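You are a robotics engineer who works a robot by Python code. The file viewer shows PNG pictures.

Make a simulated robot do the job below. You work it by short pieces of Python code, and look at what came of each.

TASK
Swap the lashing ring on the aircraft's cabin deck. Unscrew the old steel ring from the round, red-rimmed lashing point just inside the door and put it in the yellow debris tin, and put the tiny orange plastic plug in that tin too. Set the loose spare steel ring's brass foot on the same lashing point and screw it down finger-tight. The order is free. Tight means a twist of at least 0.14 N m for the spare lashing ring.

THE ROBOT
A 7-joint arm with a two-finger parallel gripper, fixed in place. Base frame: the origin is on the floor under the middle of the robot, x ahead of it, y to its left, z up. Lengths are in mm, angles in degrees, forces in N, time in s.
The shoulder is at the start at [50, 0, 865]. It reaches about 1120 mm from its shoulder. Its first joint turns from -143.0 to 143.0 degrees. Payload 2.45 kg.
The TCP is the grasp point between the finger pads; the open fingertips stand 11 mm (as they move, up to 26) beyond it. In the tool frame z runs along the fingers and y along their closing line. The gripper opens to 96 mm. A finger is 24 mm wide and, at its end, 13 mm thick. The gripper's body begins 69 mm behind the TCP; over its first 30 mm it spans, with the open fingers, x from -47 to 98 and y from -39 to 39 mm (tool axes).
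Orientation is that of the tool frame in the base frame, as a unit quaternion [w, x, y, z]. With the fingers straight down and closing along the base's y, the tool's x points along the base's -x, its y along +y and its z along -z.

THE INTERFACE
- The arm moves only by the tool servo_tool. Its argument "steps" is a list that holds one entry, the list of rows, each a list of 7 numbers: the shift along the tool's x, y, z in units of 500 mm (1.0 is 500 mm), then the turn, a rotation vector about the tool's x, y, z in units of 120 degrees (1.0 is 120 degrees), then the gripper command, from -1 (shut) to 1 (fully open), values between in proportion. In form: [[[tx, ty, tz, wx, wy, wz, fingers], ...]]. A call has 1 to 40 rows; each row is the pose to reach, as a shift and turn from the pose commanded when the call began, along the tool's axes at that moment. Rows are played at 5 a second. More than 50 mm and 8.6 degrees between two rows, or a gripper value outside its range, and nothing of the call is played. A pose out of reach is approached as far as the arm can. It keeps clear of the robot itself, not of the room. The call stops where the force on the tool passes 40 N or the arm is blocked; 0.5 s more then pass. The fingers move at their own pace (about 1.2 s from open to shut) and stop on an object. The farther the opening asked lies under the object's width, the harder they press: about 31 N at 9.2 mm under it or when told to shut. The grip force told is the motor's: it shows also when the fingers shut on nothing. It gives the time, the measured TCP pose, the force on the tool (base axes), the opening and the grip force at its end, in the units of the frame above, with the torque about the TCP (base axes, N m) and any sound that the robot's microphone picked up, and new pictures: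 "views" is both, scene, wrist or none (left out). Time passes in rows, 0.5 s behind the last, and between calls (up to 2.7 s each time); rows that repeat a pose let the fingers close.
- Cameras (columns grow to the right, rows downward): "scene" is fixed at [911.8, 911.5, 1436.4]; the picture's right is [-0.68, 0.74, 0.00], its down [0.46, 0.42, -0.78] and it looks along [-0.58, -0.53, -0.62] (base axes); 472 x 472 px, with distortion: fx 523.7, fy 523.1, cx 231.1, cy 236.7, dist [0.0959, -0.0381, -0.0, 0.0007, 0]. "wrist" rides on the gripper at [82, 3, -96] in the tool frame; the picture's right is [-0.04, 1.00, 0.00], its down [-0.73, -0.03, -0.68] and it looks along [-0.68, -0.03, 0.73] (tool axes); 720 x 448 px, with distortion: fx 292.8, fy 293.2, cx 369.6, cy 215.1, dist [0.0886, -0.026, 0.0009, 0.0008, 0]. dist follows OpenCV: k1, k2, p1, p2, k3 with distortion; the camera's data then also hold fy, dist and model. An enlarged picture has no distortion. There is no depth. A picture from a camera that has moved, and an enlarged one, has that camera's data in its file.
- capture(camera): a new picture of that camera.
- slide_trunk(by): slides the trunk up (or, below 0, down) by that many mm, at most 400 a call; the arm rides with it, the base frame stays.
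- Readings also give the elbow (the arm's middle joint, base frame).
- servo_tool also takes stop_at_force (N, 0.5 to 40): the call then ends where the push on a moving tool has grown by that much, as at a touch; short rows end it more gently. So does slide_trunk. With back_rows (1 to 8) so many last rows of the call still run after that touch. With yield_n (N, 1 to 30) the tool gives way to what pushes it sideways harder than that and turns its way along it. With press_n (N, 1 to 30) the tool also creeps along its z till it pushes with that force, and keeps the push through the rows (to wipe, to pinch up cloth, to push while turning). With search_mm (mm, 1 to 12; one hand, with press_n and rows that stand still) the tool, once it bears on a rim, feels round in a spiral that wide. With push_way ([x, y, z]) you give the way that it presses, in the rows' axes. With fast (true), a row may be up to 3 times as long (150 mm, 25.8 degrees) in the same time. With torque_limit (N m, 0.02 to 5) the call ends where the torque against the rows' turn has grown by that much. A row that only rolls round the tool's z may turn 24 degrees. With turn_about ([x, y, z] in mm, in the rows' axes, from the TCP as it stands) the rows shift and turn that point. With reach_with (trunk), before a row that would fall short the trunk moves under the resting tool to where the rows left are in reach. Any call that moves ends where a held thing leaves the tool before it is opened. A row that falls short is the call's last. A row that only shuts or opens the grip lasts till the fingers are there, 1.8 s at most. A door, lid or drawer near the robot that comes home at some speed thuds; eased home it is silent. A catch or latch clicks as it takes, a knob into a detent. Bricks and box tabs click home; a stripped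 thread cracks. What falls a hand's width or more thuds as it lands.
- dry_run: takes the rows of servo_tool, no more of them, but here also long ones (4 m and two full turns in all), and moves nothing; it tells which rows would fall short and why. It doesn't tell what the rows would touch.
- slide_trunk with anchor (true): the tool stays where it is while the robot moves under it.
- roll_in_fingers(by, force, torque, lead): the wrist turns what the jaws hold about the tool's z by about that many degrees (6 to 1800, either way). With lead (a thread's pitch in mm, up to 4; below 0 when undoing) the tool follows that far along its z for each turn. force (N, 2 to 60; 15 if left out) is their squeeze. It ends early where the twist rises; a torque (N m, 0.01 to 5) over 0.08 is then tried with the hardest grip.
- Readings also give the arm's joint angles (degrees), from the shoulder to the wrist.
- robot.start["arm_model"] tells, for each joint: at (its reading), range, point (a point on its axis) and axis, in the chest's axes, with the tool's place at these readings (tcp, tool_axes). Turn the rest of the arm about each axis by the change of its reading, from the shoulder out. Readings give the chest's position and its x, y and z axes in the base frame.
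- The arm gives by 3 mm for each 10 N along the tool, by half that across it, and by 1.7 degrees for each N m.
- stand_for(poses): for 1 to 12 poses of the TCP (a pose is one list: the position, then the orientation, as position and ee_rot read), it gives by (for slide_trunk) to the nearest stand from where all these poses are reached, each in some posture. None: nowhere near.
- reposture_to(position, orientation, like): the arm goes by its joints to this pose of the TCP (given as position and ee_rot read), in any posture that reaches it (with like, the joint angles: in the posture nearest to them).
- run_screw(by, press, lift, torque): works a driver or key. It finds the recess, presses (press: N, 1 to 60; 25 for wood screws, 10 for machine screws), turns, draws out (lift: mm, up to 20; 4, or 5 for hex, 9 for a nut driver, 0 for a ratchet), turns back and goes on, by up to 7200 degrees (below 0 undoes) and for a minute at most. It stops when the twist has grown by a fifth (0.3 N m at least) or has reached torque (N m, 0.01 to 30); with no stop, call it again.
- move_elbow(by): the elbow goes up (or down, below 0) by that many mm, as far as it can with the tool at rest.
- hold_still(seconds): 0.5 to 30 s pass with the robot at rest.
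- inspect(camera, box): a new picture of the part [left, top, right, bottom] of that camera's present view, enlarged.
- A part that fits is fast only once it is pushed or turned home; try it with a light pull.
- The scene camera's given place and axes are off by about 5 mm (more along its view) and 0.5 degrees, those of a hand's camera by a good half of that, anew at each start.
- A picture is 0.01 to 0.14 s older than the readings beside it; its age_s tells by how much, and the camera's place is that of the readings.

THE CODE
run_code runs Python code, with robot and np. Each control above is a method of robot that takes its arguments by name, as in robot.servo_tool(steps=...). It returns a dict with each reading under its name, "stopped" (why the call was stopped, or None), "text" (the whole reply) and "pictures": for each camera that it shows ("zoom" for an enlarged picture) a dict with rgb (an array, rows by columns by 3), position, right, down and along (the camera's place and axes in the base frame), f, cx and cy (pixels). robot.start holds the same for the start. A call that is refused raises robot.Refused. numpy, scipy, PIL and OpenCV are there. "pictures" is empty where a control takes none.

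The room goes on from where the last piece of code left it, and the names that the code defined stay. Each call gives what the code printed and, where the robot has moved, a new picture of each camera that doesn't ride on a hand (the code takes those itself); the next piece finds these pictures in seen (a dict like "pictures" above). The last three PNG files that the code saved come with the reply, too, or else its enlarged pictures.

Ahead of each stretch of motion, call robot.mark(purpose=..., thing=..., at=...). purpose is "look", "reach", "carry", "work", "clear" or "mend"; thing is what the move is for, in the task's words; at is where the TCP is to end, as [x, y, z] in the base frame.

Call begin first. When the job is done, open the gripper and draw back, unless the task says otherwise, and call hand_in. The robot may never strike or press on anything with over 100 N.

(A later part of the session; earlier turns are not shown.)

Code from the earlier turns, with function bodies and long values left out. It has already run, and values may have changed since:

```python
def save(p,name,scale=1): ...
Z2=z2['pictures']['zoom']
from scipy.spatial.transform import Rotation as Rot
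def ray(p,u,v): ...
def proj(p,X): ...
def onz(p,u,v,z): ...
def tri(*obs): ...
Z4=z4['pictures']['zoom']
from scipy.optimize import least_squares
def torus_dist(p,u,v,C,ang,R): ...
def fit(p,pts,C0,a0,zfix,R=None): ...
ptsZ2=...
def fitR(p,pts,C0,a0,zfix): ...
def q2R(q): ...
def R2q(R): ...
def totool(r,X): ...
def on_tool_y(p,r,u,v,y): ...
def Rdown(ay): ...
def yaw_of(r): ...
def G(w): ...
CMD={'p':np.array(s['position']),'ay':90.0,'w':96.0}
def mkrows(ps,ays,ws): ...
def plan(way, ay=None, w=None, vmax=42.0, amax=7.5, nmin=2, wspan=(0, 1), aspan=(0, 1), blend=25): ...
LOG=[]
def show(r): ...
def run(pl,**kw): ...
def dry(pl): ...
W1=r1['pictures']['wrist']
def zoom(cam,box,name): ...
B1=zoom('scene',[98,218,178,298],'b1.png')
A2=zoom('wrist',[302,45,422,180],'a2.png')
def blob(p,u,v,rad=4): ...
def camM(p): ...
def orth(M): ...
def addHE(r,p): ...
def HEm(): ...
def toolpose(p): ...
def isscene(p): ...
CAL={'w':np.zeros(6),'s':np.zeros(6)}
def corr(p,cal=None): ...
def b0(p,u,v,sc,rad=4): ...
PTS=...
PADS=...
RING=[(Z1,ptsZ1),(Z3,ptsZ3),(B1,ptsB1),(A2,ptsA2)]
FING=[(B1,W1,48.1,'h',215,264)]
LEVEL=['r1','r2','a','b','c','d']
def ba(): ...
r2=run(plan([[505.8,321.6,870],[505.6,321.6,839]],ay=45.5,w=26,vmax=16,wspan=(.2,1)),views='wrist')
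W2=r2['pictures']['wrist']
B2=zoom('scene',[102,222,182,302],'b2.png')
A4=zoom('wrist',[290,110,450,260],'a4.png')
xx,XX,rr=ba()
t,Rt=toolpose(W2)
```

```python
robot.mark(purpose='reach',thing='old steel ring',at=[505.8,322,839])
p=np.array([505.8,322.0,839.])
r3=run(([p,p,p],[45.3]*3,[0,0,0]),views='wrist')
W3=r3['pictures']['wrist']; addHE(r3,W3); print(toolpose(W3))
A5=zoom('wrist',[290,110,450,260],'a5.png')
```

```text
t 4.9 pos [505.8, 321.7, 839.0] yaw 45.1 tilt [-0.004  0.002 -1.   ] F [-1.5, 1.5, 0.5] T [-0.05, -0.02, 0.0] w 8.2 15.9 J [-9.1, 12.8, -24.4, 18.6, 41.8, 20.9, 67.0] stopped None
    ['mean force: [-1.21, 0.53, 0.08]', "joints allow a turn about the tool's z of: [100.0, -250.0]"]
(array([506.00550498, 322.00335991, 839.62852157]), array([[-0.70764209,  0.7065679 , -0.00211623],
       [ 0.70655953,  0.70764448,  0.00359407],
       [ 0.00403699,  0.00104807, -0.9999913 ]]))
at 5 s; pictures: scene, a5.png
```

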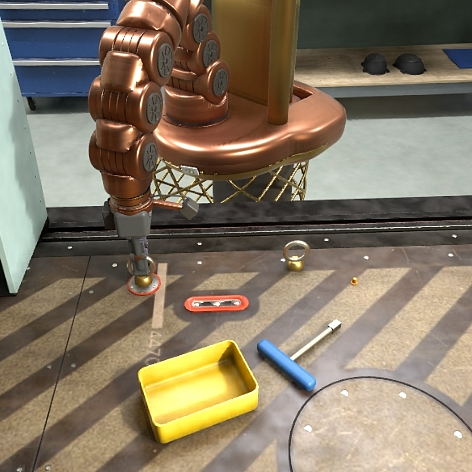

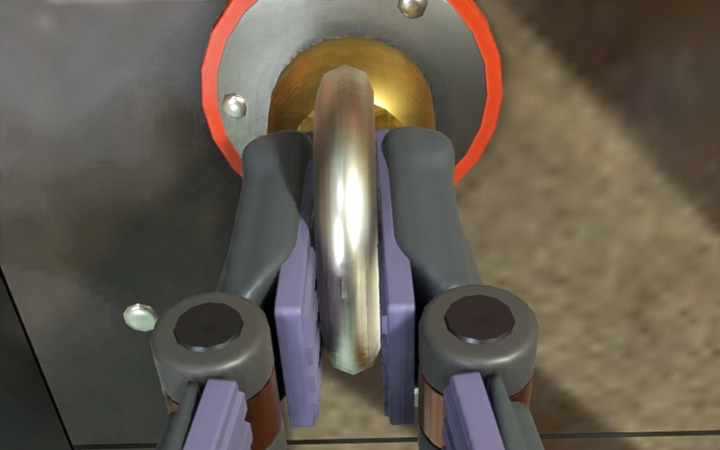

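```python
def turn(d,w=0,dz=0,amax=22.,nmin=2,hold=0):
    ps,ays,ws=plan([CMD['p']+[0,0,dz]],ay=CMD['ay']+d,w=w,amax=amax,nmin=nmin)
    ws[:]=w
    for _ in range(hold): ps=np.vstack([ps,ps[-1]]); ays=np.r_[ays,ays[-1]]; ws=np.r_[ws,w]
    return ps,ays,ws
robot.mark(purpose='work',thing='old steel ring',at=[505.8,322,840])
pl=turn(180); print(pl[1].round())
r4=run(pl,press_n=2.5,push_way=[0,0,-1],torque_limit=0.9,views='wrist')
W4=r4['pictures']['wrist']; addHE(r4,W4); print(toolpose(W4)); save(W4,'w4.png',2)
A6=zoom('wrist',[290,110,450,260],'a6.png')
B4=zoom('scene',[102,222,182,302],'b4.png')
```

```text
[ 48.  57.  72.  92. 114. 135. 157. 178. 199. 213. 222. 225.]
t 8.1 pos [506.2, 321.9, 839.1] yaw -134.4 tilt [ 0.001 -0.003 -1.   ] F [1.2, 3.7, -2.2] T [0.01, -0.03, -0.03] w 8.2 31.1 J [-25.7, 13.9, -9.6, 20.7, 17.3, 18.4, -106.9] stopped None
    ["joints allow a turn about the tool's z of: [280.0, -80.0]"]
(array([505.40630147, 322.53234986, 839.73424868]), array([[ 7.14445374e-01, -6.99691190e-01,  2.14914693e-04],
       [-6.99690256e-01, -7.14444863e-01, -1.44300876e-03],
       [ 1.16320522e-03,  8.80577219e-04, -9.99998936e-01]]))
at 8 s; pictures: scene, w4.png, a6.png, b4.png
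```

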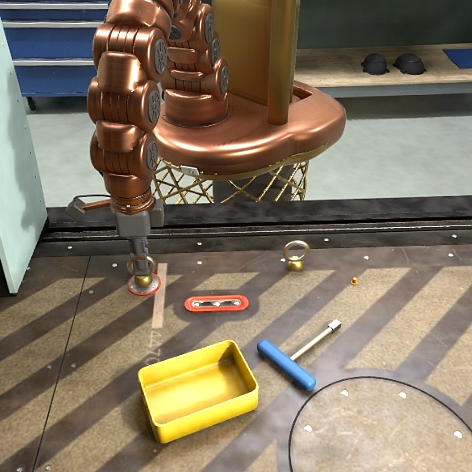

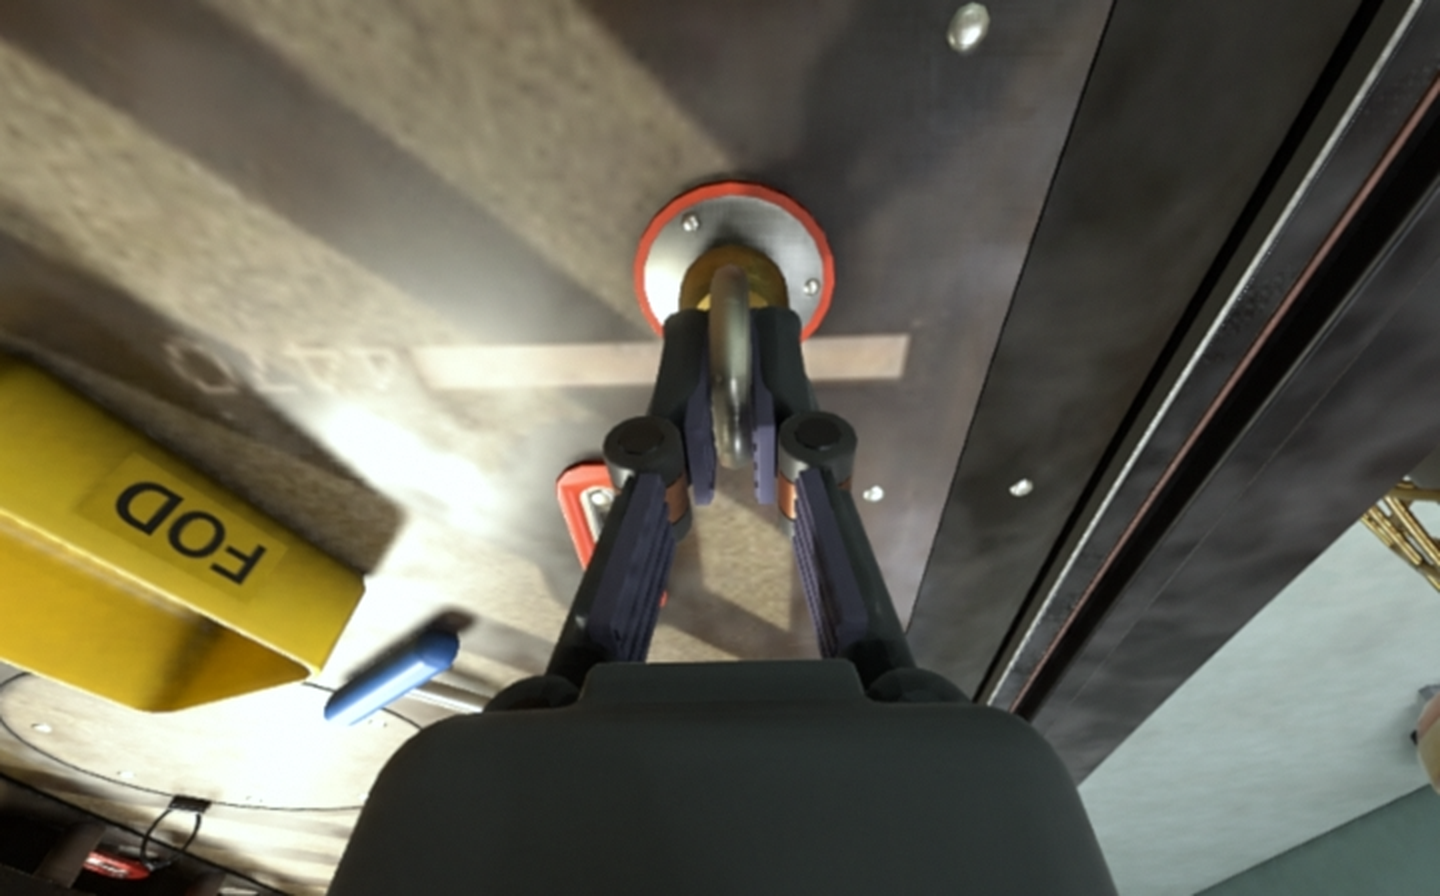

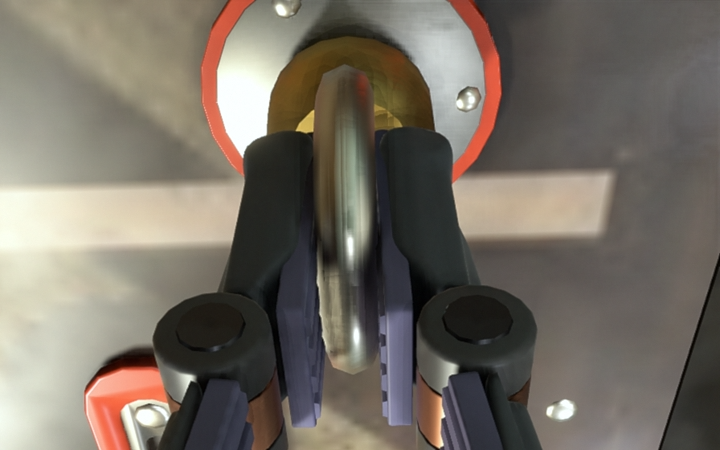

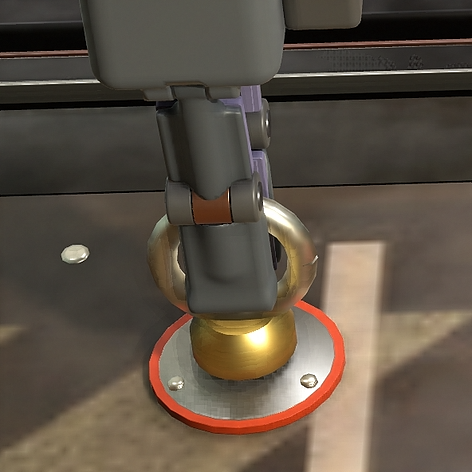

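```python
AX=np.array([505.8,322.3])
def backstroke(d,z,wopen=64):
    a0=CMD['ay']; p0=CMD['p'].copy(); p1=np.r_[AX,z]
    _,ays,_=turn(d)
    ps=[p0]+[p0]*len(ays); ws=[wopen]
    for i,a in enumerate(ays):
        rem=abs(a0+d-a)
        ws.append(wopen if rem>50 else min(wopen,2*(20.6*np.sin(np.radians(rem))+4.3)+16))
    ays=np.r_[a0,ays]
    # small re-centring goes into the slow last rows
    ps=np.array(ps); ps[-2]=(p0+p1)/2; ps[-1]=p1
    ps=np.vstack([ps,p1]); ays=np.r_[ays,ays[-1]]; ws.append(0)
    return ps,ays,np.array(ws)
print(CMD)
pl=backstroke(-180,840); print(np.diff(pl[1]).round(1),pl[2].round())
def backstroke(d,z,wopen=64):
    a0=CMD['ay']; p0=CMD['p'].copy(); p1=np.r_[AX,z]
    _,ays,_=turn(d); ws=[wopen]
    for a in ays:
        rem=abs(a0+d-a)
        ws.append(wopen if rem>50 else min(wopen,2*(20.6*np.sin(np.radians(rem))+4.3)+16))
    ays=np.r_[a0,ays,ays[-1]]; ws.append(0)
    ps=np.array([p0]+[p1]*(len(ays)-1))   # re-centre in the slow first row of the swing
    return ps,ays,np.array(ws)
robot.mark(purpose='work',thing='old steel ring',at=[505.8,322.3,840])
r5=run(backstroke(-180,840))
```

```text
{'p': array([506.2, 321.9, 839.1]), 'ay': 225.588631507363, 'w': 0.0}
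[ -3.   -8.9 -14.9 -20.4 -21.4 -21.4 -21.4 -21.4 -20.4 -14.9  -8.9  -3.
   0. ] [64. 64. 64. 64. 64. 64. 64. 64. 55. 43. 33. 27. 25.  0.]
t 12.8 pos [505.4, 323.2, 842.5] yaw 45.1 tilt [ 0.002 -0.005 -1.   ] F [-1.7, 0.6, -0.3] T [0.0, -0.03, -0.03] w 8.2 30.6 J [-11.1, 12.9, -22.9, 18.9, 39.1, 20.7, 67.8] stopped None
    ["joints allow a turn about the tool's z of: [100.0, -250.0]"]
at 13 s; pictures: scene
```

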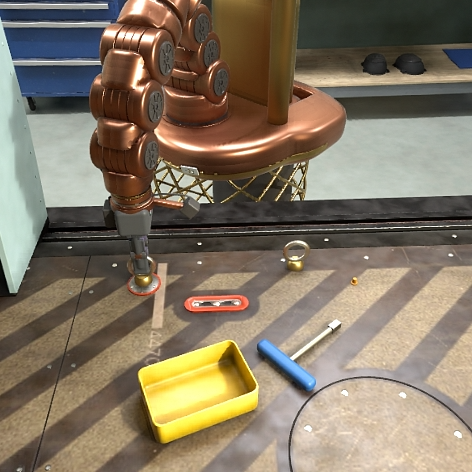

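```python
def sync(r=None,F=None):
    p=robot.capture(camera='wrist')['pictures']['wrist']; r=r or LOG[-1]; addHE(r,p)
    t,Rt=toolpose(p); t=(2*t+np.array(r['position']))/3
    F=np.array(r['ft_force'] if F is None else F)
    CMD['p']=t-F*[.15,.15,.3]
    a=np.degrees(np.arctan2(Rt[1,1],Rt[0,1])); CMD['ay']+=(a-CMD['ay']+180)%360-180
    print('  tool',t.round(1),'cmd',CMD['p'].round(1),round(CMD['ay'],1)); return p
sync()
robot.mark(purpose='work',thing='old steel ring',at=[505.8,322.3,843])
r6=run(turn(180),press_n=4,push_way=[0,0,-1],torque_limit=0.9)
W6=sync()
B6=zoom('scene',[102,222,182,302],'b6.png')
```

```text
tool [505.3 323.2 842.4] cmd [505.5 323.1 842.5] 45.2
t 16.0 pos [505.7, 322.3, 842.9] yaw -134.6 tilt [-0.003  0.003 -1.   ] F [1.7, -4.5, -4.7] T [0.01, -0.04, -0.02] w 8.2 30.4 J [-29.7, 14.0, -5.5, 20.9, 10.2, 18.2, -104.4] stopped None
    ["joints allow a turn about the tool's z of: [280.0, -80.0]"]
  tool [505.4 322.8 842. ] cmd [505.1 323.4 843.4] 225.4
at 16 s; pictures: scene, b6.png
```

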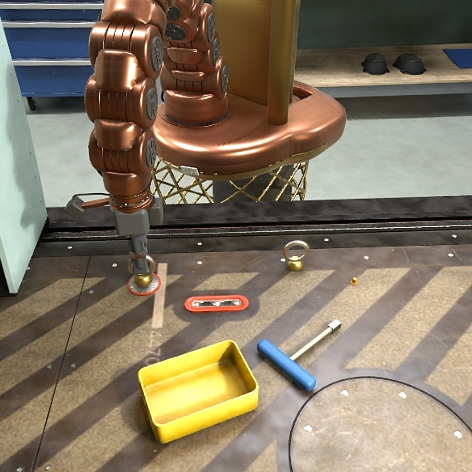

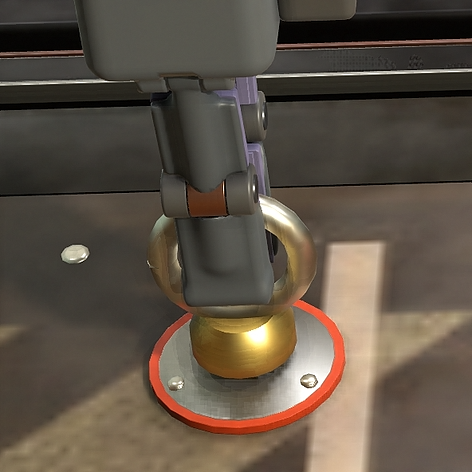

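```python
def undo_stroke(z):
    robot.mark(purpose='work',thing='old steel ring',at=[*AX,z])
    ra=run(backstroke(-180,z))
    rb=run(turn(180),press_n=4,push_way=[0,0,-1],torque_limit=0.9); p=sync()
    return ra,rb,p
nh=2
for k in range(2):
    ra,rb,Wk=undo_stroke(840.5+0.8*(nh-1)); nh+=1
    if rb['stopped'] or rb['position'][2]-ra['position'][2]>2.8 or rb['ft_force'][2]>-2.8: break
print('half turns',nh)
B7=zoom('scene',[102,222,182,302],'b7.png')
```

```text
t 21.6 pos [506.3, 320.2, 843.8] yaw 45.0 tilt [ 0.    -0.004 -1.   ] F [1.5, 2.3, 0.7] T [-0.02, 0.01, -0.04] w 8.2 30.8 J [-12.6, 13.0, -21.5, 19.1, 36.8, 20.5, 68.2] stopped None
    ["joints allow a turn about the tool's z of: [100.0, -260.0]"]
t 24.8 pos [504.8, 322.0, 845.7] yaw -134.3 tilt [-0.007 -0.001 -1.   ] F [-3.5, 9.1, -4.7] T [0.09, 0.0, -0.04] w 8.2 30.6 J [-32.2, 14.0, -3.1, 20.9, 5.8, 18.3, -102.7] stopped None
    ["joints allow a turn about the tool's z of: [280.0, -80.0]"]
  tool [504.3 323.  845.9] cmd [504.8 321.6 847.3] 225.7
t 30.9 pos [508.3, 320.2, 843.0] yaw 45.1 tilt [ 0.001  0.002 -1.   ] F [-3.5, -1.7, -0.1] T [0.0, 0.04, 0.03] w 8.2 31.2 J [-14.2, 13.1, -20.0, 19.4, 34.8, 20.1, 68.2] stopped None
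    ["joints allow a turn about the tool's z of: [100.0, -260.0]"]
t 34.0 pos [504.1, 322.8, 845.1] yaw -134.8 tilt [-0.006 -0.004 -1.   ] F [-5.1, 5.9, -2.7] T [-0.01, -0.11, 0.0] w 8.2 30.9 J [-34.0, 14.0, -1.3, 20.9, 2.5, 18.2, -101.0] stopped None
    ["joints allow a turn about the tool's z of: [280.0, -80.0]"]
  tool [504.  323.3 844.8] cmd [504.8 322.4 845.6] 225.3
half turns 4
at 34 s; pictures: scene, b7.png
```

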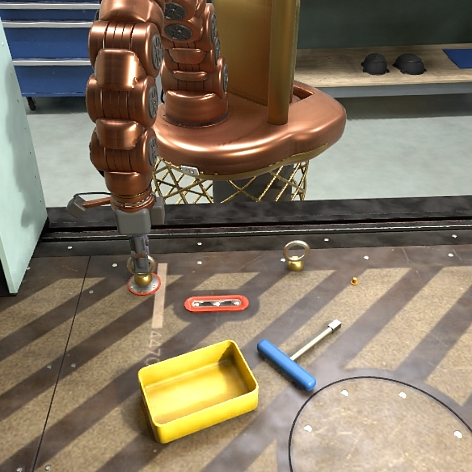

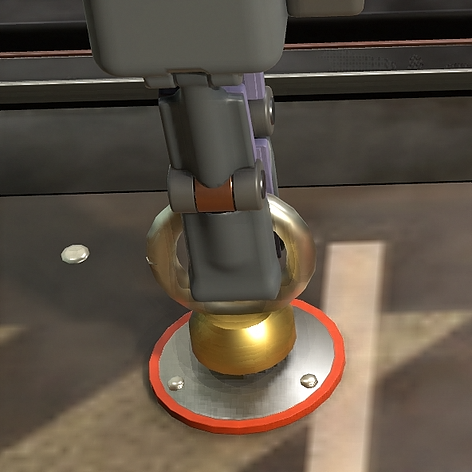

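```python
CMD['p']=np.array([508.0,320.8,847.5])
robot.mark(purpose='work',thing='old steel ring',at=[*AX,843.5])
ra=run(backstroke(-180,843.5)); sync()
rb=run(turn(180),press_n=4,push_way=[0,0,-1],torque_limit=0.9); Wk=sync(); nh+=1
B8=zoom('scene',[102,222,182,302],'b8.png')
```

```text
t 39.6 pos [504.3, 323.6, 842.9] yaw 45.3 tilt [ 0.006 -0.    -1.   ] F [-1.9, -1.0, 0.0] T [-0.03, -0.01, 0.01] w 8.2 31.0 J [-15.6, 13.2, -19.3, 19.7, 33.8, 19.8, 68.7] stopped None
    ["joints allow a turn about the tool's z of: [100.0, -260.0]"]
  tool [504.1 324.3 843.3] cmd [504.4 324.5 843.3] 45.1
t 43.0 pos [506.5, 320.8, 843.3] yaw -134.7 tilt [-0.003 -0.003 -1.   ] F [8.3, -6.1, -3.4] T [0.11, 0.04, -0.03] w 8.2 31.4 J [-35.4, 14.1, 0.2, 20.9, -0.4, 18.2, -100.0] stopped None
    ["joints allow a turn about the tool's z of: [280.0, -80.0]"]
  tool [506.  320.8 843.7] cmd [504.8 321.7 844.7] 225.3
at 43 s; pictures: scene, b8.png
```

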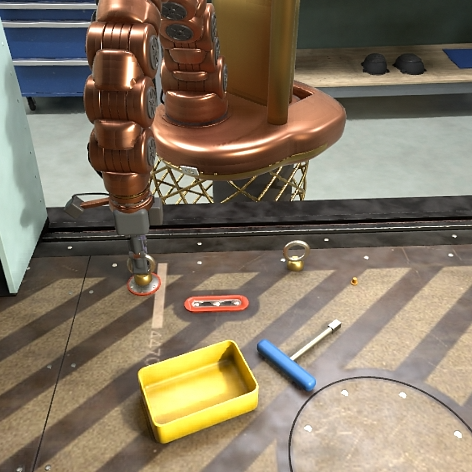

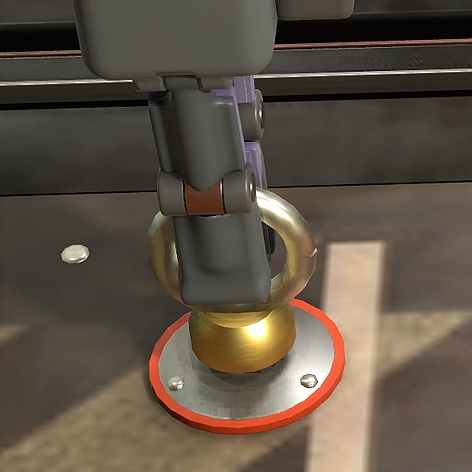

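```python
DR=np.array([504.9,323.5]); AX=np.array([505.6,322.3])
def undo_stroke(z):
    global DR
    CMD['p'][:2]=DR; CMD['p'][2]+=0.7
    robot.mark(purpose='work',thing='old steel ring',at=[*AX,z])
    ra=run(backstroke(-180,z)); DR=AX.copy()
    rb=run(turn(180),press_n=4,push_way=[0,0,-1],torque_limit=0.9); p=sync()
    return ra,rb,p
ra,rb,Wk=undo_stroke(843.5); nh+=1
print('half turns',nh)
B9=zoom('scene',[102,222,182,302],'b9.png')
```

```text
t 48.7 pos [506.0, 321.4, 847.8] yaw 45.1 tilt [ 0.005  0.002 -1.   ] F [-2.2, -2.3, 1.4] T [0.01, 0.0, 0.0] w 8.2 28.7 J [-16.3, 13.1, -18.4, 19.7, 32.3, 19.8, 68.9] stopped None
    ["joints allow a turn about the tool's z of: [100.0, -260.0]"]
t 51.8 pos [505.3, 323.0, 847.6] yaw -134.4 tilt [-0.004  0.002 -1.   ] F [-3.7, 2.4, -1.5] T [0.02, -0.06, -0.05] w 8.2 31.0 J [-36.6, 13.9, 1.4, 20.9, -2.4, 18.3, -99.5] stopped None
    ["joints allow a turn about the tool's z of: [280.0, -80.0]"]
  tool [505.3 323.2 847.5] cmd [505.9 322.9 847.9] 225.6
half turns 6
at 52 s; pictures: scene, b9.png
```

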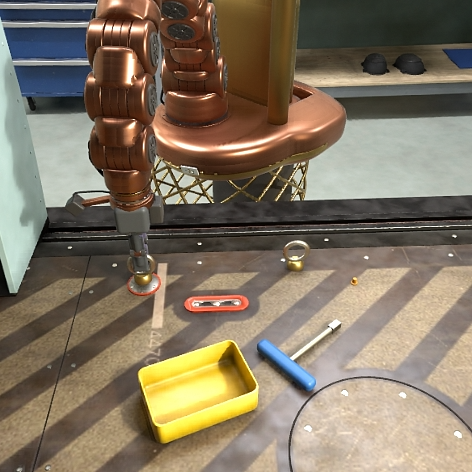

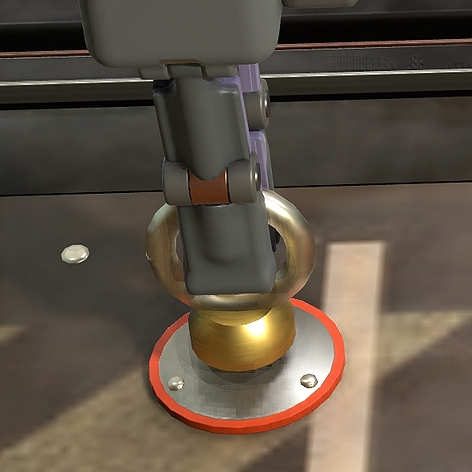

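```python
robot.mark(purpose='work',thing='old steel ring',at=[505.6,322.3,872])
p0=CMD['p'].copy()
dz=[1,2,3,4,5.5,7.5,10,14,19,24]
rl=run((np.array([p0+[0,0,d] for d in dz]),[CMD['ay']]*len(dz),[0]*len(dz)),stop_at_force=6)
Wl=sync()
B10=zoom('scene',[102,222,182,302],'b10.png')
```

```text
t 52.9 pos [505.3, 323.0, 847.6] yaw -134.4 tilt [-0.004  0.002 -1.   ] F [-0.3, -0.1, -0.1] T [0.01, -0.01, 0.03] w 8.2 30.7 J [-36.6, 13.9, 1.4, 20.9, -2.4, 18.3, -99.4] stopped stopped in row 3: the force on the tool changed by as much as was asked; the commanded pose now lies on the row's line, as far along as the tool got
    ["joints allow a turn about the tool's z of: [280.0, -80.0]", "stopped in row 3: the force on the tool changed by as much as was asked; the commanded pose now lies on the row's line, as far along as the tool got"]
  tool [505.3 323.3 847.4] cmd [505.4 323.3 847.5] 225.5
at 53 s; pictures: scene, b10.png
```

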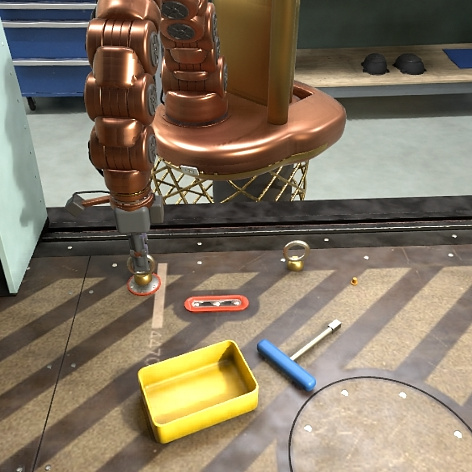

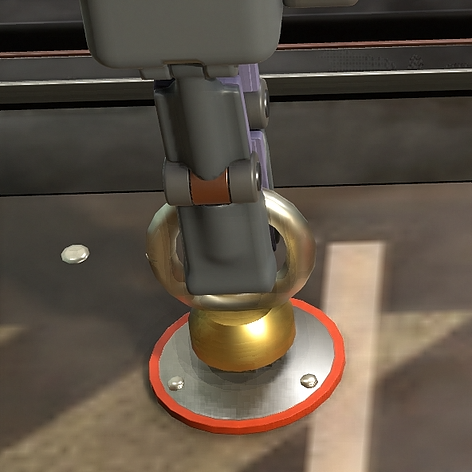

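```python
DR=np.array([505.3,323.1]); CMD['p'][2]=847.5-0.7
ra,rb,Wk=undo_stroke(845); nh+=1
print('half turns',nh)
B11=zoom('scene',[102,222,182,302],'b11.png')
```

```text
t 57.7 pos [505.1, 321.5, 845.5] yaw 45.2 tilt [ 0.003 -0.003 -1.   ] F [-1.0, 0.0, -0.4] T [0.0, -0.02, -0.02] w 8.2 31.0 J [-16.8, 13.3, -18.0, 19.7, 31.2, 19.8, 69.4] stopped None
    ["joints allow a turn about the tool's z of: [100.0, -260.0]"]
t 60.9 pos [506.6, 321.2, 845.2] yaw -134.4 tilt [ 0.001  0.002 -1.   ] F [-2.9, 2.6, -4.3] T [0.05, -0.02, -0.07] w 8.2 30.4 J [-37.6, 13.9, 2.5, 20.9, -4.3, 18.1, -98.8] stopped None
    ["joints allow a turn about the tool's z of: [280.0, -80.0]"]
  tool [505.1 321.3 845.4] cmd [505.5 320.9 846.7] 225.7
half turns 7
at 61 s; pictures: scene, b11.png
```

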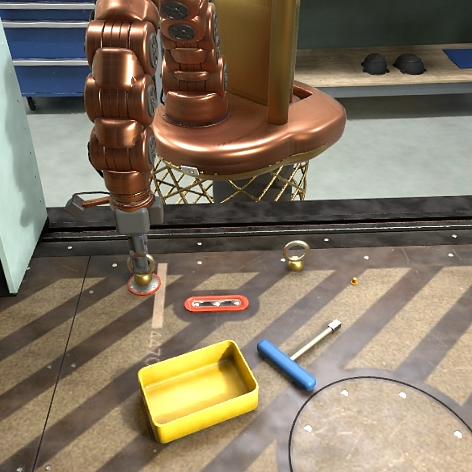

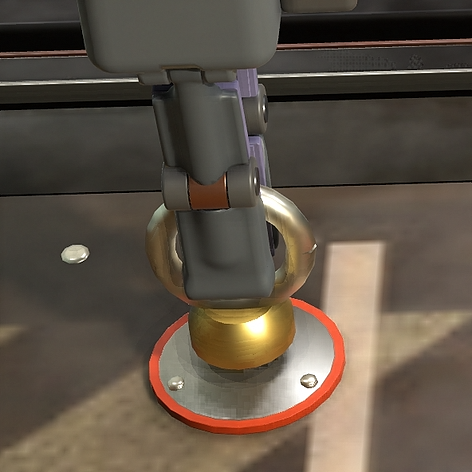

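```python
for k in range(3):
    CMD['p'][2]+=0.8
    ra,rb,Wk=undo_stroke(840+0.75*nh); nh+=1
    if rb['stopped'] or rb['position'][2]-ra['position'][2]>2.5 or rb['ft_force'][2]-ra['ft_force'][2]>-2.4: break
print('half turns',nh)
B12=zoom('scene',[102,222,182,302],'b12.png')
```

```text
t 66.1 pos [506.0, 321.3, 843.5] yaw 45.3 tilt [-0.    -0.006 -1.   ] F [-0.5, -1.2, -0.7] T [0.01, 0.02, -0.02] w 8.2 30.8 J [-17.3, 13.4, -17.4, 19.7, 30.2, 19.8, 69.7] stopped None
    ["joints allow a turn about the tool's z of: [100.0, -260.0]"]
t 69.5 pos [505.2, 321.3, 843.9] yaw -134.2 tilt [-0.003 -0.001 -1.   ] F [1.1, 3.0, -4.8] T [0.03, -0.05, -0.02] w 8.2 31.2 J [-38.5, 14.0, 3.2, 20.9, -5.8, 18.2, -98.1] stopped None
    ["joints allow a turn about the tool's z of: [280.0, -80.0]"]
  tool [505.4 322.2 844.2] cmd [505.2 321.7 845.7] 225.7
t 74.6 pos [505.2, 322.0, 847.4] yaw 45.3 tilt [ 0.004 -0.002 -1.   ] F [-1.5, 0.8, 0.6] T [0.02, -0.01, 0.01] w 8.2 31.1 J [-18.1, 13.3, -16.7, 19.9, 29.3, 19.6, 69.6] stopped None
    ["joints allow a turn about the tool's z of: [100.0, -260.0]"]
t 77.8 pos [505.3, 321.7, 848.2] yaw -134.8 tilt [-0.003 -0.001 -1.   ] F [-2.4, 2.4, -4.5] T [0.05, -0.05, -0.04] w 8.2 31.4 J [-39.0, 13.9, 3.8, 20.8, -6.8, 18.4, -97.6] stopped None
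    ["joints allow a turn about the tool's z of: [280.0, -80.0]"]
  tool [506.  322.1 847.5] cmd [506.4 321.7 848.9] 225.3
t 82.9 pos [505.1, 321.5, 845.8] yaw 45.3 tilt [ 0.003 -0.003 -1.   ] F [-0.8, 0.1, 0.2] T [-0.02, 0.05, -0.02] w 8.2 30.4 J [-18.4, 13.4, -16.4, 19.9, 28.9, 19.6, 69.8] stopped None
    ["joints allow a turn about the tool's z of: [100.0, -260.0]"]
t 86.0 pos [503.8, 321.7, 847.6] yaw -134.7 tilt [-0.004 -0.    -1.   ] F [2.4, 5.0, -4.6] T [0.08, -0.06, -0.04] w 8.2 30.5 J [-39.4, 13.9, 4.1, 20.8, -7.4, 18.4, -97.2] stopped None
    ["joints allow a turn about the tool's z of: [280.0, -80.0]"]
  tool [503.9 321.5 847.5] cmd [503.6 320.8 848.9] 225.3
half turns 10
at 86 s; pictures: scene, b12.png
```

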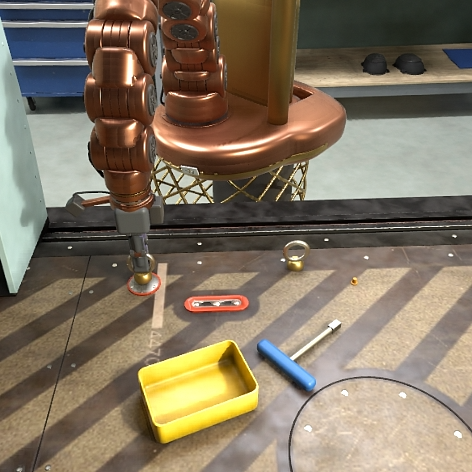

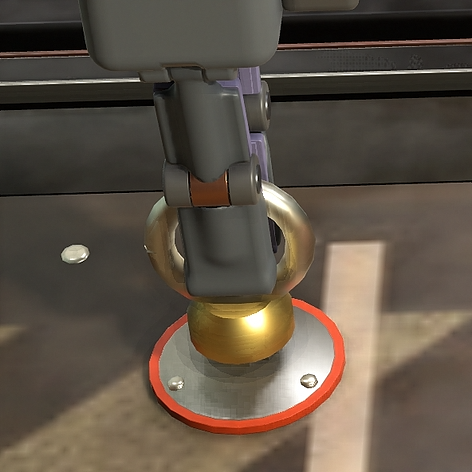

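```python
for k in range(3):
    CMD['p'][2]+=0.8
    ra,rb,Wk=undo_stroke(840+0.75*nh); nh+=1
    if rb['stopped'] or rb['position'][2]-ra['position'][2]>2.5 or rb['ft_force'][2]-ra['ft_force'][2]>-2.4: break
print('half turns',nh)
B13=zoom('scene',[102,222,182,302],'b13.png')
```

```text
t 91.4 pos [506.4, 320.3, 846.8] yaw 45.2 tilt [ 0.006 -0.002 -1.   ] F [-0.1, -1.3, -0.6] T [0.01, 0.02, -0.02] w 8.2 26.9 J [-18.5, 13.4, -16.4, 19.9, 28.6, 19.5, 69.9] stopped None
    ["joints allow a turn about the tool's z of: [100.0, -260.0]"]
t 94.6 pos [505.0, 322.0, 847.3] yaw -134.5 tilt [-0.003 -0.001 -1.   ] F [0.5, 7.1, -4.9] T [-0.1, 0.07, -0.01] w 8.2 30.8 J [-39.6, 13.9, 4.4, 20.8, -7.7, 18.3, -97.3] stopped None
    ["joints allow a turn about the tool's z of: [280.0, -80.0]"]
  tool [504.  322.  847.5] cmd [503.9 320.9 849. ] 225.5
t 100.2 pos [505.4, 321.5, 847.5] yaw 45.2 tilt [-0.002 -0.004 -1.   ] F [0.6, -2.0, -0.6] T [0.0, -0.01, -0.04] w 8.2 31.3 J [-18.7, 13.4, -16.0, 19.9, 28.2, 19.6, 69.9] stopped None
    ["joints allow a turn about the tool's z of: [100.0, -260.0]"]
t 103.4 pos [506.2, 322.3, 854.9] yaw -134.7 tilt [-0.001  0.003 -1.   ] F [-0.5, 0.3, -1.3] T [0.0, 0.0, -0.04] w 8.2 31.0 J [-39.6, 13.7, 4.5, 20.7, -8.0, 18.7, -97.2] stopped None
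    ["joints allow a turn about the tool's z of: [280.0, -80.0]"]
  tool [506.6 321.3 854.8] cmd [506.6 321.3 855.2] 225.4
half turns 12
at 103 s; pictures: scene, b13.png
```

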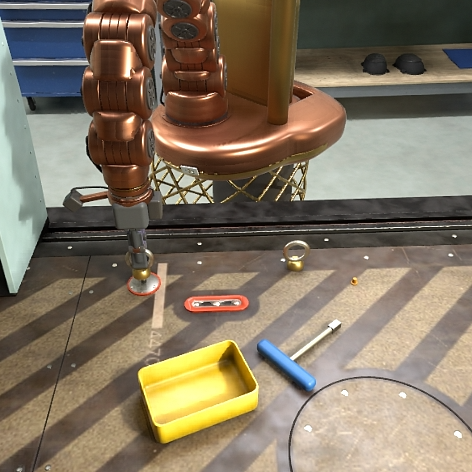

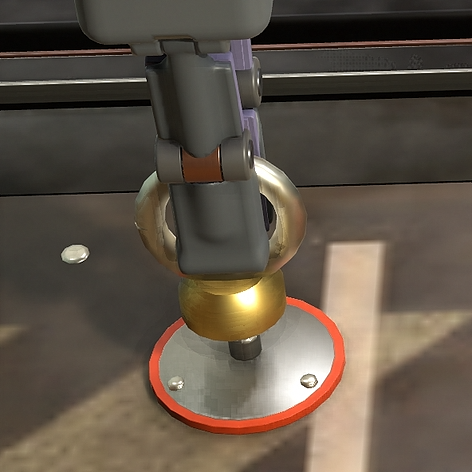

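```python
PTS['sA']+=[(A6,286,5,3)]; PTS['sC']+=[(A6,468,98,1.5)]; PTS['r2']+=[(A6,561,410,1.5)]; PTS['r1']+=[b0(W4,968,26,2,9)[:3]+(1.5,)]
xx,XX,rr=ba()
cZ4=corr(Z4)
for zt in (815,820,825):
    print(zt,[onz(cZ4,u,v,zt).round().tolist()[:2] for u,v in [(36,157),(338,62),(426,218),(98,337)]])
print('bottom',[onz(cZ4,u,v,778).round() for u,v in [(112,390),(420,280)]])
print('corner',tri((cZ4,333,68),(corr(W4),318/2,675/2)))
print('plug',onz(corr(Z2),397,320,779).round(1),'spare',onz(corr(Z2),125,169,818).round(1))
```

```text
w [ 0.95 -2.75 -6.7  -0.06  0.24  0.12] [0.26 0.78 1.03 0.11 0.08 0.08]
s [-1.67 -3.08  7.92  0.33 -0.05 -0.22]
ring [505.1 322.5 822.1] [0.21 0.22 1.14] 134.9 [20.65  4.3 ]
pad [11.7 42.6  1. ] {'h': np.float64(24.9), 'o': np.float64(11.2), 'q': np.float64(27.0)} rms 1.05 3.4
{'sA': [527.3, 315.8, 782.8], 'sB': [499.3, 344.9, 783.4], 'sC': [488.8, 306.2, 782.1], 'r1': [508.0, 240.9, 777.7], 'r2': [395.3, 354.5, 777.7], 'r3': [532.8, 131.4, 775.3], 'a': [580.2, 267.8, 777.8], 'b': [605.9, 242.3, 777.7], 'c': [691.9, 381.0, 777.6], 'd': [717.4, 355.2, 777.8]}
screws mean [505.1 322.3 782.8]
815 [[648.0, 483.0], [513.0, 546.0], [552.0, 635.0], [689.0, 573.0]]
820 [[650.0, 486.0], [516.0, 549.0], [555.0, 637.0], [691.0, 576.0]]
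825 [[652.0, 490.0], [519.0, 552.0], [558.0, 639.0], [692.0, 578.0]]
bottom [array([688., 577., 778.]), array([558., 638., 778.])]
corner (array([522.77674388, 551.67909287, 823.2946937 ]), [0.3606970106264062, 0.36069701062659326])
plug [244.6 598.  779. ] spare [282.8 493.4 818. ]
at 103 s; pictures: none, as the robot has not moved
```

```python
robot.mark(purpose='carry',thing='old steel ring',at=[628,552,835])
pl=plan([[508,326,915],[628,552,925],[628,552,843]],ay=232,w=0,vmax=42,blend=45)
print(pl[0].round().tolist())
r=run(pl)
r=run(plan([[628,552,828]],vmax=2.5),stop_at_force=3)
Wt=sync(); save(Wt,'wt.png',1.5)
T1=zoom('scene',[125,300,275,450],'t1.png')
ST=zoom('scene',[102,242,182,322],'st.png')
```

```text
[[507.0, 322.0, 860.0], [507.0, 323.0, 876.0], [510.0, 329.0, 901.0], [524.0, 357.0, 916.0], [543.0, 393.0, 918.0], [562.0, 429.0, 920.0], [581.0, 464.0, 921.0], [600.0, 500.0, 923.0], [619.0, 535.0, 919.0], [628.0, 552.0, 890.0], [628.0, 552.0, 864.0], [628.0, 552.0, 848.0], [628.0, 552.0, 843.0]]
t 106.2 pos [590.2, 482.5, 920.8] yaw -131.0 tilt [ 0.  0. -1.] F [0.2, -0.3, -0.6] T [-0.05, 0.0, -0.02] w 8.2 31.0 J [-44.3, 27.6, 1.7, -5.2, -0.4, 39.3, -98.4] stopped None
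    ['out of reach, approached as far as the arm can: row 8 (row 8: joint 6 at its end (1 is at the shoulder); short by 21.0 mm and 0.0 degrees)', "joints allow a turn about the tool's z of: [270.0, -70.0]"]
t 108.2 pos [591.4, 482.2, 907.3] yaw -131.0 tilt [ 0.  0. -1.] F [0.4, -0.2, -1.7] T [-0.01, 0.02, -0.01] w 8.2 30.9 J [-42.9, 26.0, 0.8, -1.7, -0.3, 36.2, -97.9] stopped None
    ["joints allow a turn about the tool's z of: [270.0, -80.0]"]
  tool [591.6 481.9 907. ] cmd [591.5 481.9 907.5] 229.1
at 108 s; pictures: scene, wt.png, t1.png, st.png
```

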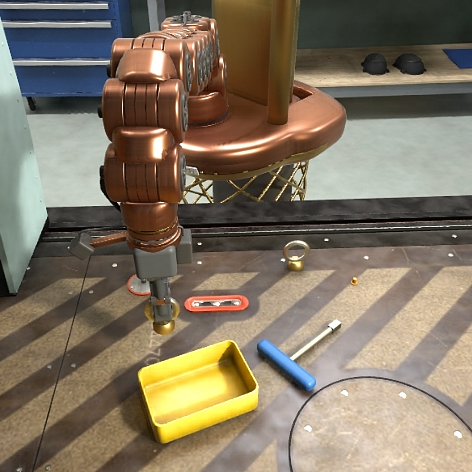

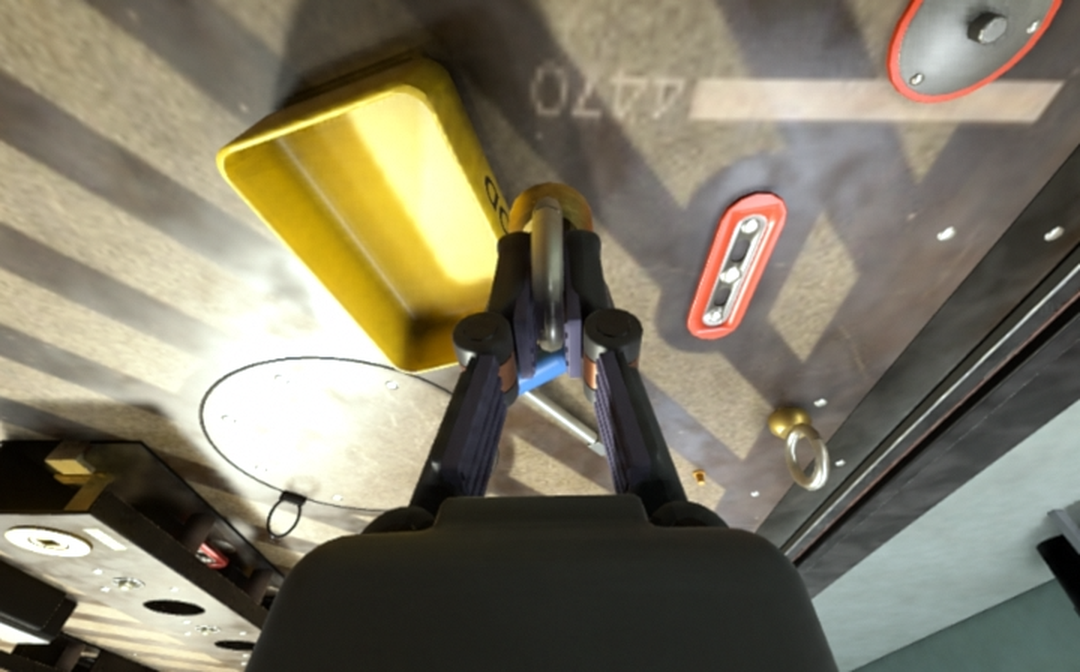

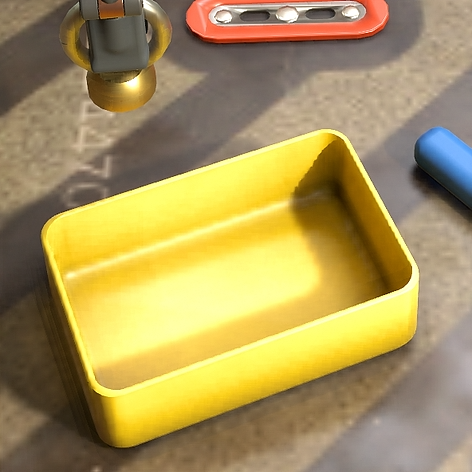

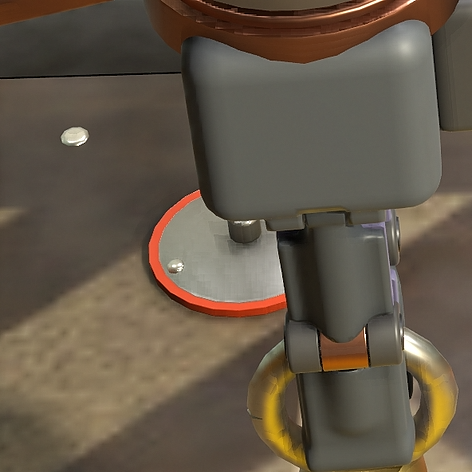

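```python
def pose(p,ay): return [*map(float,p),*map(float,R2q(Rdown(ay)))]
print(LOG[-1]['text'])
for name,ps in dict(
  all=[pose([615,552,905],230),pose([615,552,835],230),pose([565,577,880],230),pose([565,577,808],230),pose([245,598,804],225),pose([245,598,880],225),pose([283,493,830],224),pose([505,322,880],225),pose([505,322,835],45)],
  far=[pose([628,552,910],230),pose([628,552,835],230)],
  near=[pose([590,555,900],230),pose([590,555,835],230)]).items():
    print(name,robot.stand_for(poses=ps)['text'])
dry(plan([[620,550,905],[620,550,843]],ay=232))
```

```text
t: 108.2
position: [591.4, 482.2, 907.3]
ee_rot: [0.0, 0.937, -0.35, 0.0]
ft_force: [0.4, -0.2, -1.7]
ft_torque: [-0.01, 0.02, -0.01]
gripper_width: 8.2
gripper_force: 30.9
joint angles: [-42.9, 26.0, 0.8, -1.7, -0.3, 36.2, -97.9]
elbow: [415.0, 325.9, 1155.2]
joints allow a turn about the tool's z of: [270.0, -80.0]
trunk travel left (down, up): [-525.0, 115.0]
chest position: [0.5, 0.2, 949.4]
chest axes: [[1.0, 0.0, -0.0001], [0.0, 1.0, -0.0003], [0.0001, 0.0003, 1.0]]
all by: None
far by: None
near by: None
would fall short: row 1, 2, 3, 4, 5 (row 1: joint 6 at its end (1 is at the shoulder); short by 7.0 mm and 0.0 degrees; no clear posture reaches the last pose from here; it does with the tool turned by [12.0, -9.0, 0.0] degrees about the base axes; with reach_with the robot looks for a place from which the rows are in reach)
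at 108 s; pictures: scene
```

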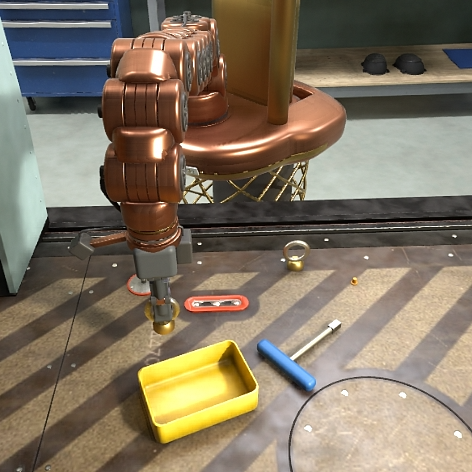

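```python
def Rlean(ay,tilt,head):
    h=np.radians(head); return Rot.from_rotvec(np.radians(tilt)*np.array([np.sin(h),-np.cos(h),0]))*Rdown(ay)
print(Rlean(230,15,45).apply([0,0,1]))
CMD['tilt']=0.;CMD['head']=45.
def Rcmd(): return Rlean(CMD['ay'],CMD['tilt'],CMD['head'])
def mkrows(ps,ays,ws,tl=None,hd=None):
    R0=Rcmd(); rows=[]
    tl=[CMD['tilt']]*len(ps) if tl is None else tl; hd=CMD['head'] if hd is None else hd
    for p,a,w_,t_ in zip(ps,ays,ws,tl):
        t=R0.inv().apply(np.array(p)-CMD['p'])/500
        if t_==0 and CMD['tilt']==0: rv=[0.,0.,-(a-CMD['ay'])/120]
        else: rv=np.degrees((R0.inv()*Rlean(a,t_,hd)).as_rotvec())/120
        rows.append([*map(float,t),*map(float,rv),G(w_)])
    return rows
def run(pl,**kw):
    ps,ays,ws=pl[:3]
    r=robot.servo_tool(steps=[mkrows(*pl)],**kw)
    CMD['w']=float(ws[-1])
    if len(pl)>3: CMD['tilt']=float(pl[3][-1])
    r['short']='out of reach' in r['text']
    if r['stopped'] or r['short'] or any(k in kw for k in('press_n','yield_n')):
        CMD['p']=np.array(r['position'])
        if CMD['tilt']==0: CMD['ay']=float(ays[-1]+(yaw_of(r)-ays[-1]+180)%360-180)
    else:
        CMD['p']=np.array(ps[-1]); CMD['ay']=float(ays[-1])
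    LOG.append(r); show(r); return r
def lean(pl,t1,span=(0,1)):
    n=len(pl[0]); t=np.clip((np.arange(1,n+1)/n-span[0])/(span[1]-span[0]),0,1); e=t*t*(3-2*t)
    return (*pl[:3],CMD['tilt']+(t1-CMD['tilt'])*e)
foot=np.array([626.,553,779])
for tl in (12,15,18,21):
    zt=Rlean(235,tl,45).apply([0,0,1]); tcp=foot-zt*56.4+[0,0,14*np.sin(np.radians(tl))]
    pl=lean(plan([tcp+[0,0,66],tcp],ay=235,vmax=25,blend=30),tl,(0,.5))
    print(tl,tcp.round(1),robot.dry_run(steps=[mkrows(*pl)])['text'], robot.stand_for(poses=[[*map(float,tcp+[0,0,d]),*map(float,R2q(Rlean(235,tl,45)))] for d in (0,66)])['text'])
```

```text
[ 0.1830127   0.1830127  -0.96592583]
12 [617.7 544.7 837.1] every row is in reach by: 100.0
15 [615.7 542.7 837.1] every row is in reach by: 100.0
18 [613.7 540.7 837. ] every row is in reach by: 100.0
21 [611.7 538.7 836.7] every row is in reach by: 100.0
at 108 s; pictures: scene
```

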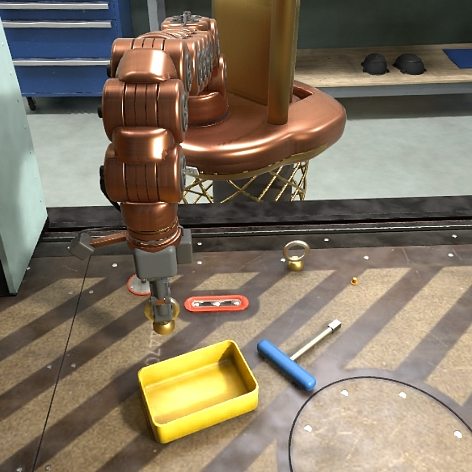

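```python
C1=zoom('wrist',[450,260,570,335],'c1.png')
C2=zoom('wrist',[590,0,710,75],'c2.png')
print('tin',[onz(corr(Wt),u/1.5,v/1.5,822).round().tolist() for u,v in [(212,157),(420,80),(400,376)]])
tl=13; zt=Rlean(235,tl,45).apply([0,0,1]); foot=np.array([627.,555,779]); tcp=foot-zt*56.4+[0,0,14*np.sin(np.radians(tl))]
robot.mark(purpose='carry',thing='old steel ring',at=tcp.round().tolist())
pl=lean(plan([tcp+[0,0,68],tcp+[0,0,8]],ay=235,vmax=25,blend=28),tl,(0,.5))
d=robot.dry_run(steps=[mkrows(*pl)])['text']; print(d)
if 'every row' in d:
    r=run(pl)
    if not r['short'] and not r['stopped']:
        r=run(plan([tcp+[0,0,-7]],vmax=2.5),stop_at_force=3)
T1=zoom('scene',[125,300,275,450],'t1.png')
```

```text
tin [[693.0, 576.0, 822.0], [654.0, 490.0, 822.0], [564.0, 640.0, 822.0]]
every row is in reach
t 110.0 pos [616.7, 545.1, 845.7] yaw -124.7 tilt [ 0.159  0.167 -0.973] F [-0.4, 0.5, -1.5] T [-0.03, 0.0, 0.0] w 8.2 30.7 J [-41.6, 26.3, -1.5, 1.8, 0.9, 26.9, -100.6] stopped None
    ["joints allow a turn about the tool's z of: [280.0, -70.0]"]
t 111.6 pos [616.8, 546.8, 838.6] yaw -124.7 tilt [ 0.158  0.165 -0.974] F [-0.4, -0.1, -0.5] T [0.0, 0.01, 0.01] w 8.2 31.2 J [-41.4, 26.4, -1.6, 1.9, 0.9, 26.7, -100.6] stopped stopped in row 6: the force on the tool changed by as much as was asked; the commanded pose now lies on the row's line, as far along as the tool got
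    ["joints allow a turn about the tool's z of: [280.0, -70.0]", "stopped in row 6: the force on the tool changed by as much as was asked; the commanded pose now lies on the row's line, as far along as the tool got"]
at 112 s; pictures: scene, c1.png, c2.png, t1.png
```

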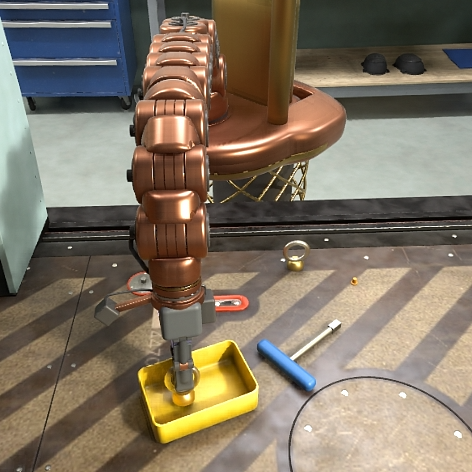

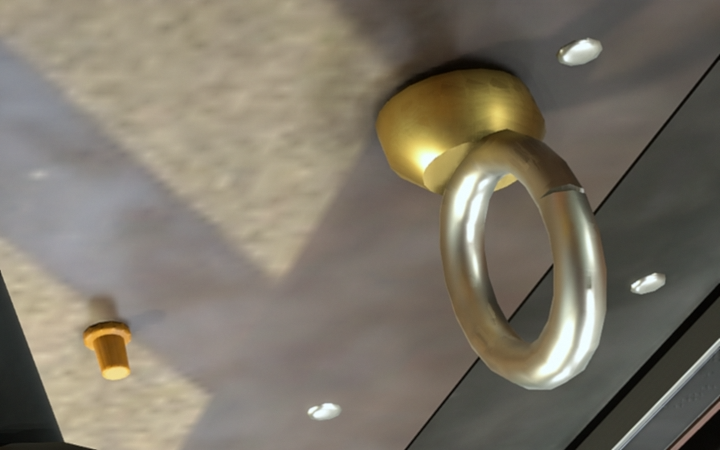

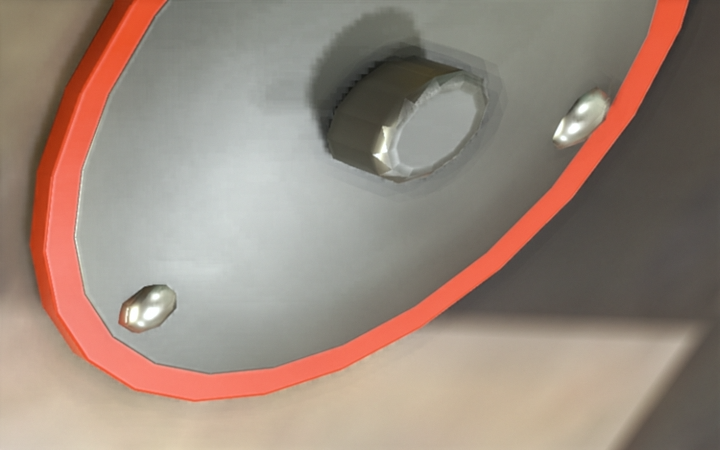

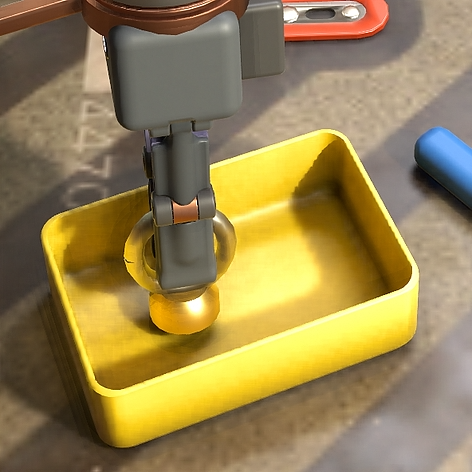

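```python
PTS['sB']+=[(C2,148,308,4)]; PTS['sC']+=[(C2,581,118,4)]
PTS['r4']=[(Z2,61,211,1.5),(C1,579,52,2)]; PTS['r5']=[(Z2,454,199,1.5),(C1,324,411,2)]; PTS['r6']=[(Z2,267,115,1.5),(C1,647,283,2)]
PTS['plugtop']=[(Z2,400,299,1.5),(C1,116,373,2)]; PTS['plugfl']=[(Z2,397,318,2),(C1,107,335,3)]
PTS['r2']+=[b0(Wt,946,234,1.5)]
LEVEL+=['r4','r5']
xx,XX,rr=ba()
ptsC1=[(441,230),(450,295),(480,355),(535,389),(585,368),(606,300),(598,225),(570,170),(510,131),(465,160),(485,230),(492,290),(520,340),(545,320),(553,265),(535,200),(510,174)]
def fit2(obs,C0,a0):
    def res(x): return [torus_dist(corr(p),u,v,x[:3],x[3],20.65)-4.3 for p,pts in obs for u,v in pts]
    r=least_squares(res,[*C0,np.radians(a0)],x_scale=[1,1,1,.05],loss='soft_l1',f_scale=.5); return r.x[:3].round(1),np.degrees(r.x[3]).round(1),np.std(r.fun).round(2)
print('spare',fit2([(Z2,ptsZ2),(C1,ptsC1)],[283,494,817],133))
o,d=ray(corr(C2),437,126); k=((np.array([505.1,322.4])-o[:2])@d[:2])/(d[:2]@d[:2]); print('stud top',(o+k*d).round(1))
dist=(XX['plugtop']-Z2['position'])@Z2['along']; print('plug flange dia',32/Z2['f']*dist,'stem',19/Z2['f']*dist,22/Z2['f']*dist)
```

```text
w [ 1.12 -2.77 -6.67 -0.11  0.21  0.11] [0.23 0.75 0.9  0.09 0.07 0.07]
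s [-1.11 -1.67  6.93  0.31 -0.04  0.29]
ring [505.4 322.5 821.9] [0.19 0.21 1.12] 134.9 [20.65  4.31]
pad [11.7 42.5  0.9] {'h': np.float64(24.8), 'o': np.float64(11.1), 'q': np.float64(26.9)} rms 1.06 3.7
{'sA': [527.5, 315.7, 782.7], 'sB': [499.8, 344.9, 783.0], 'sC': [488.9, 306.0, 782.4], 'r1': [508.0, 240.8, 777.8], 'r2': [395.8, 354.3, 777.7], 'r3': [532.5, 131.2, 776.3], 'a': [580.4, 267.7, 777.9], 'b': [606.0, 242.0, 777.8], 'c': [692.2, 380.8, 777.7], 'd': [717.6, 355.0, 777.8], 'r4': [283.7, 466.7, 777.8], 'r5': [171.6, 579.3, 777.8], 'r6': [174.8, 491.5, 775.8], 'plugtop': [248.8, 600.4, 788.6], 'plugfl': [248.2, 600.4, 778.2]}
screws mean [505.4 322.2 782.7]
spare (array([283.4, 495. , 814.5]), np.float64(134.6), np.float64(0.35))
stud top [505.5 321.8 792.4]
plug flange dia 12.196787934690523 stem 7.2418428362224985 8.385291705099734
at 112 s; pictures: none, as the robot has not moved
```

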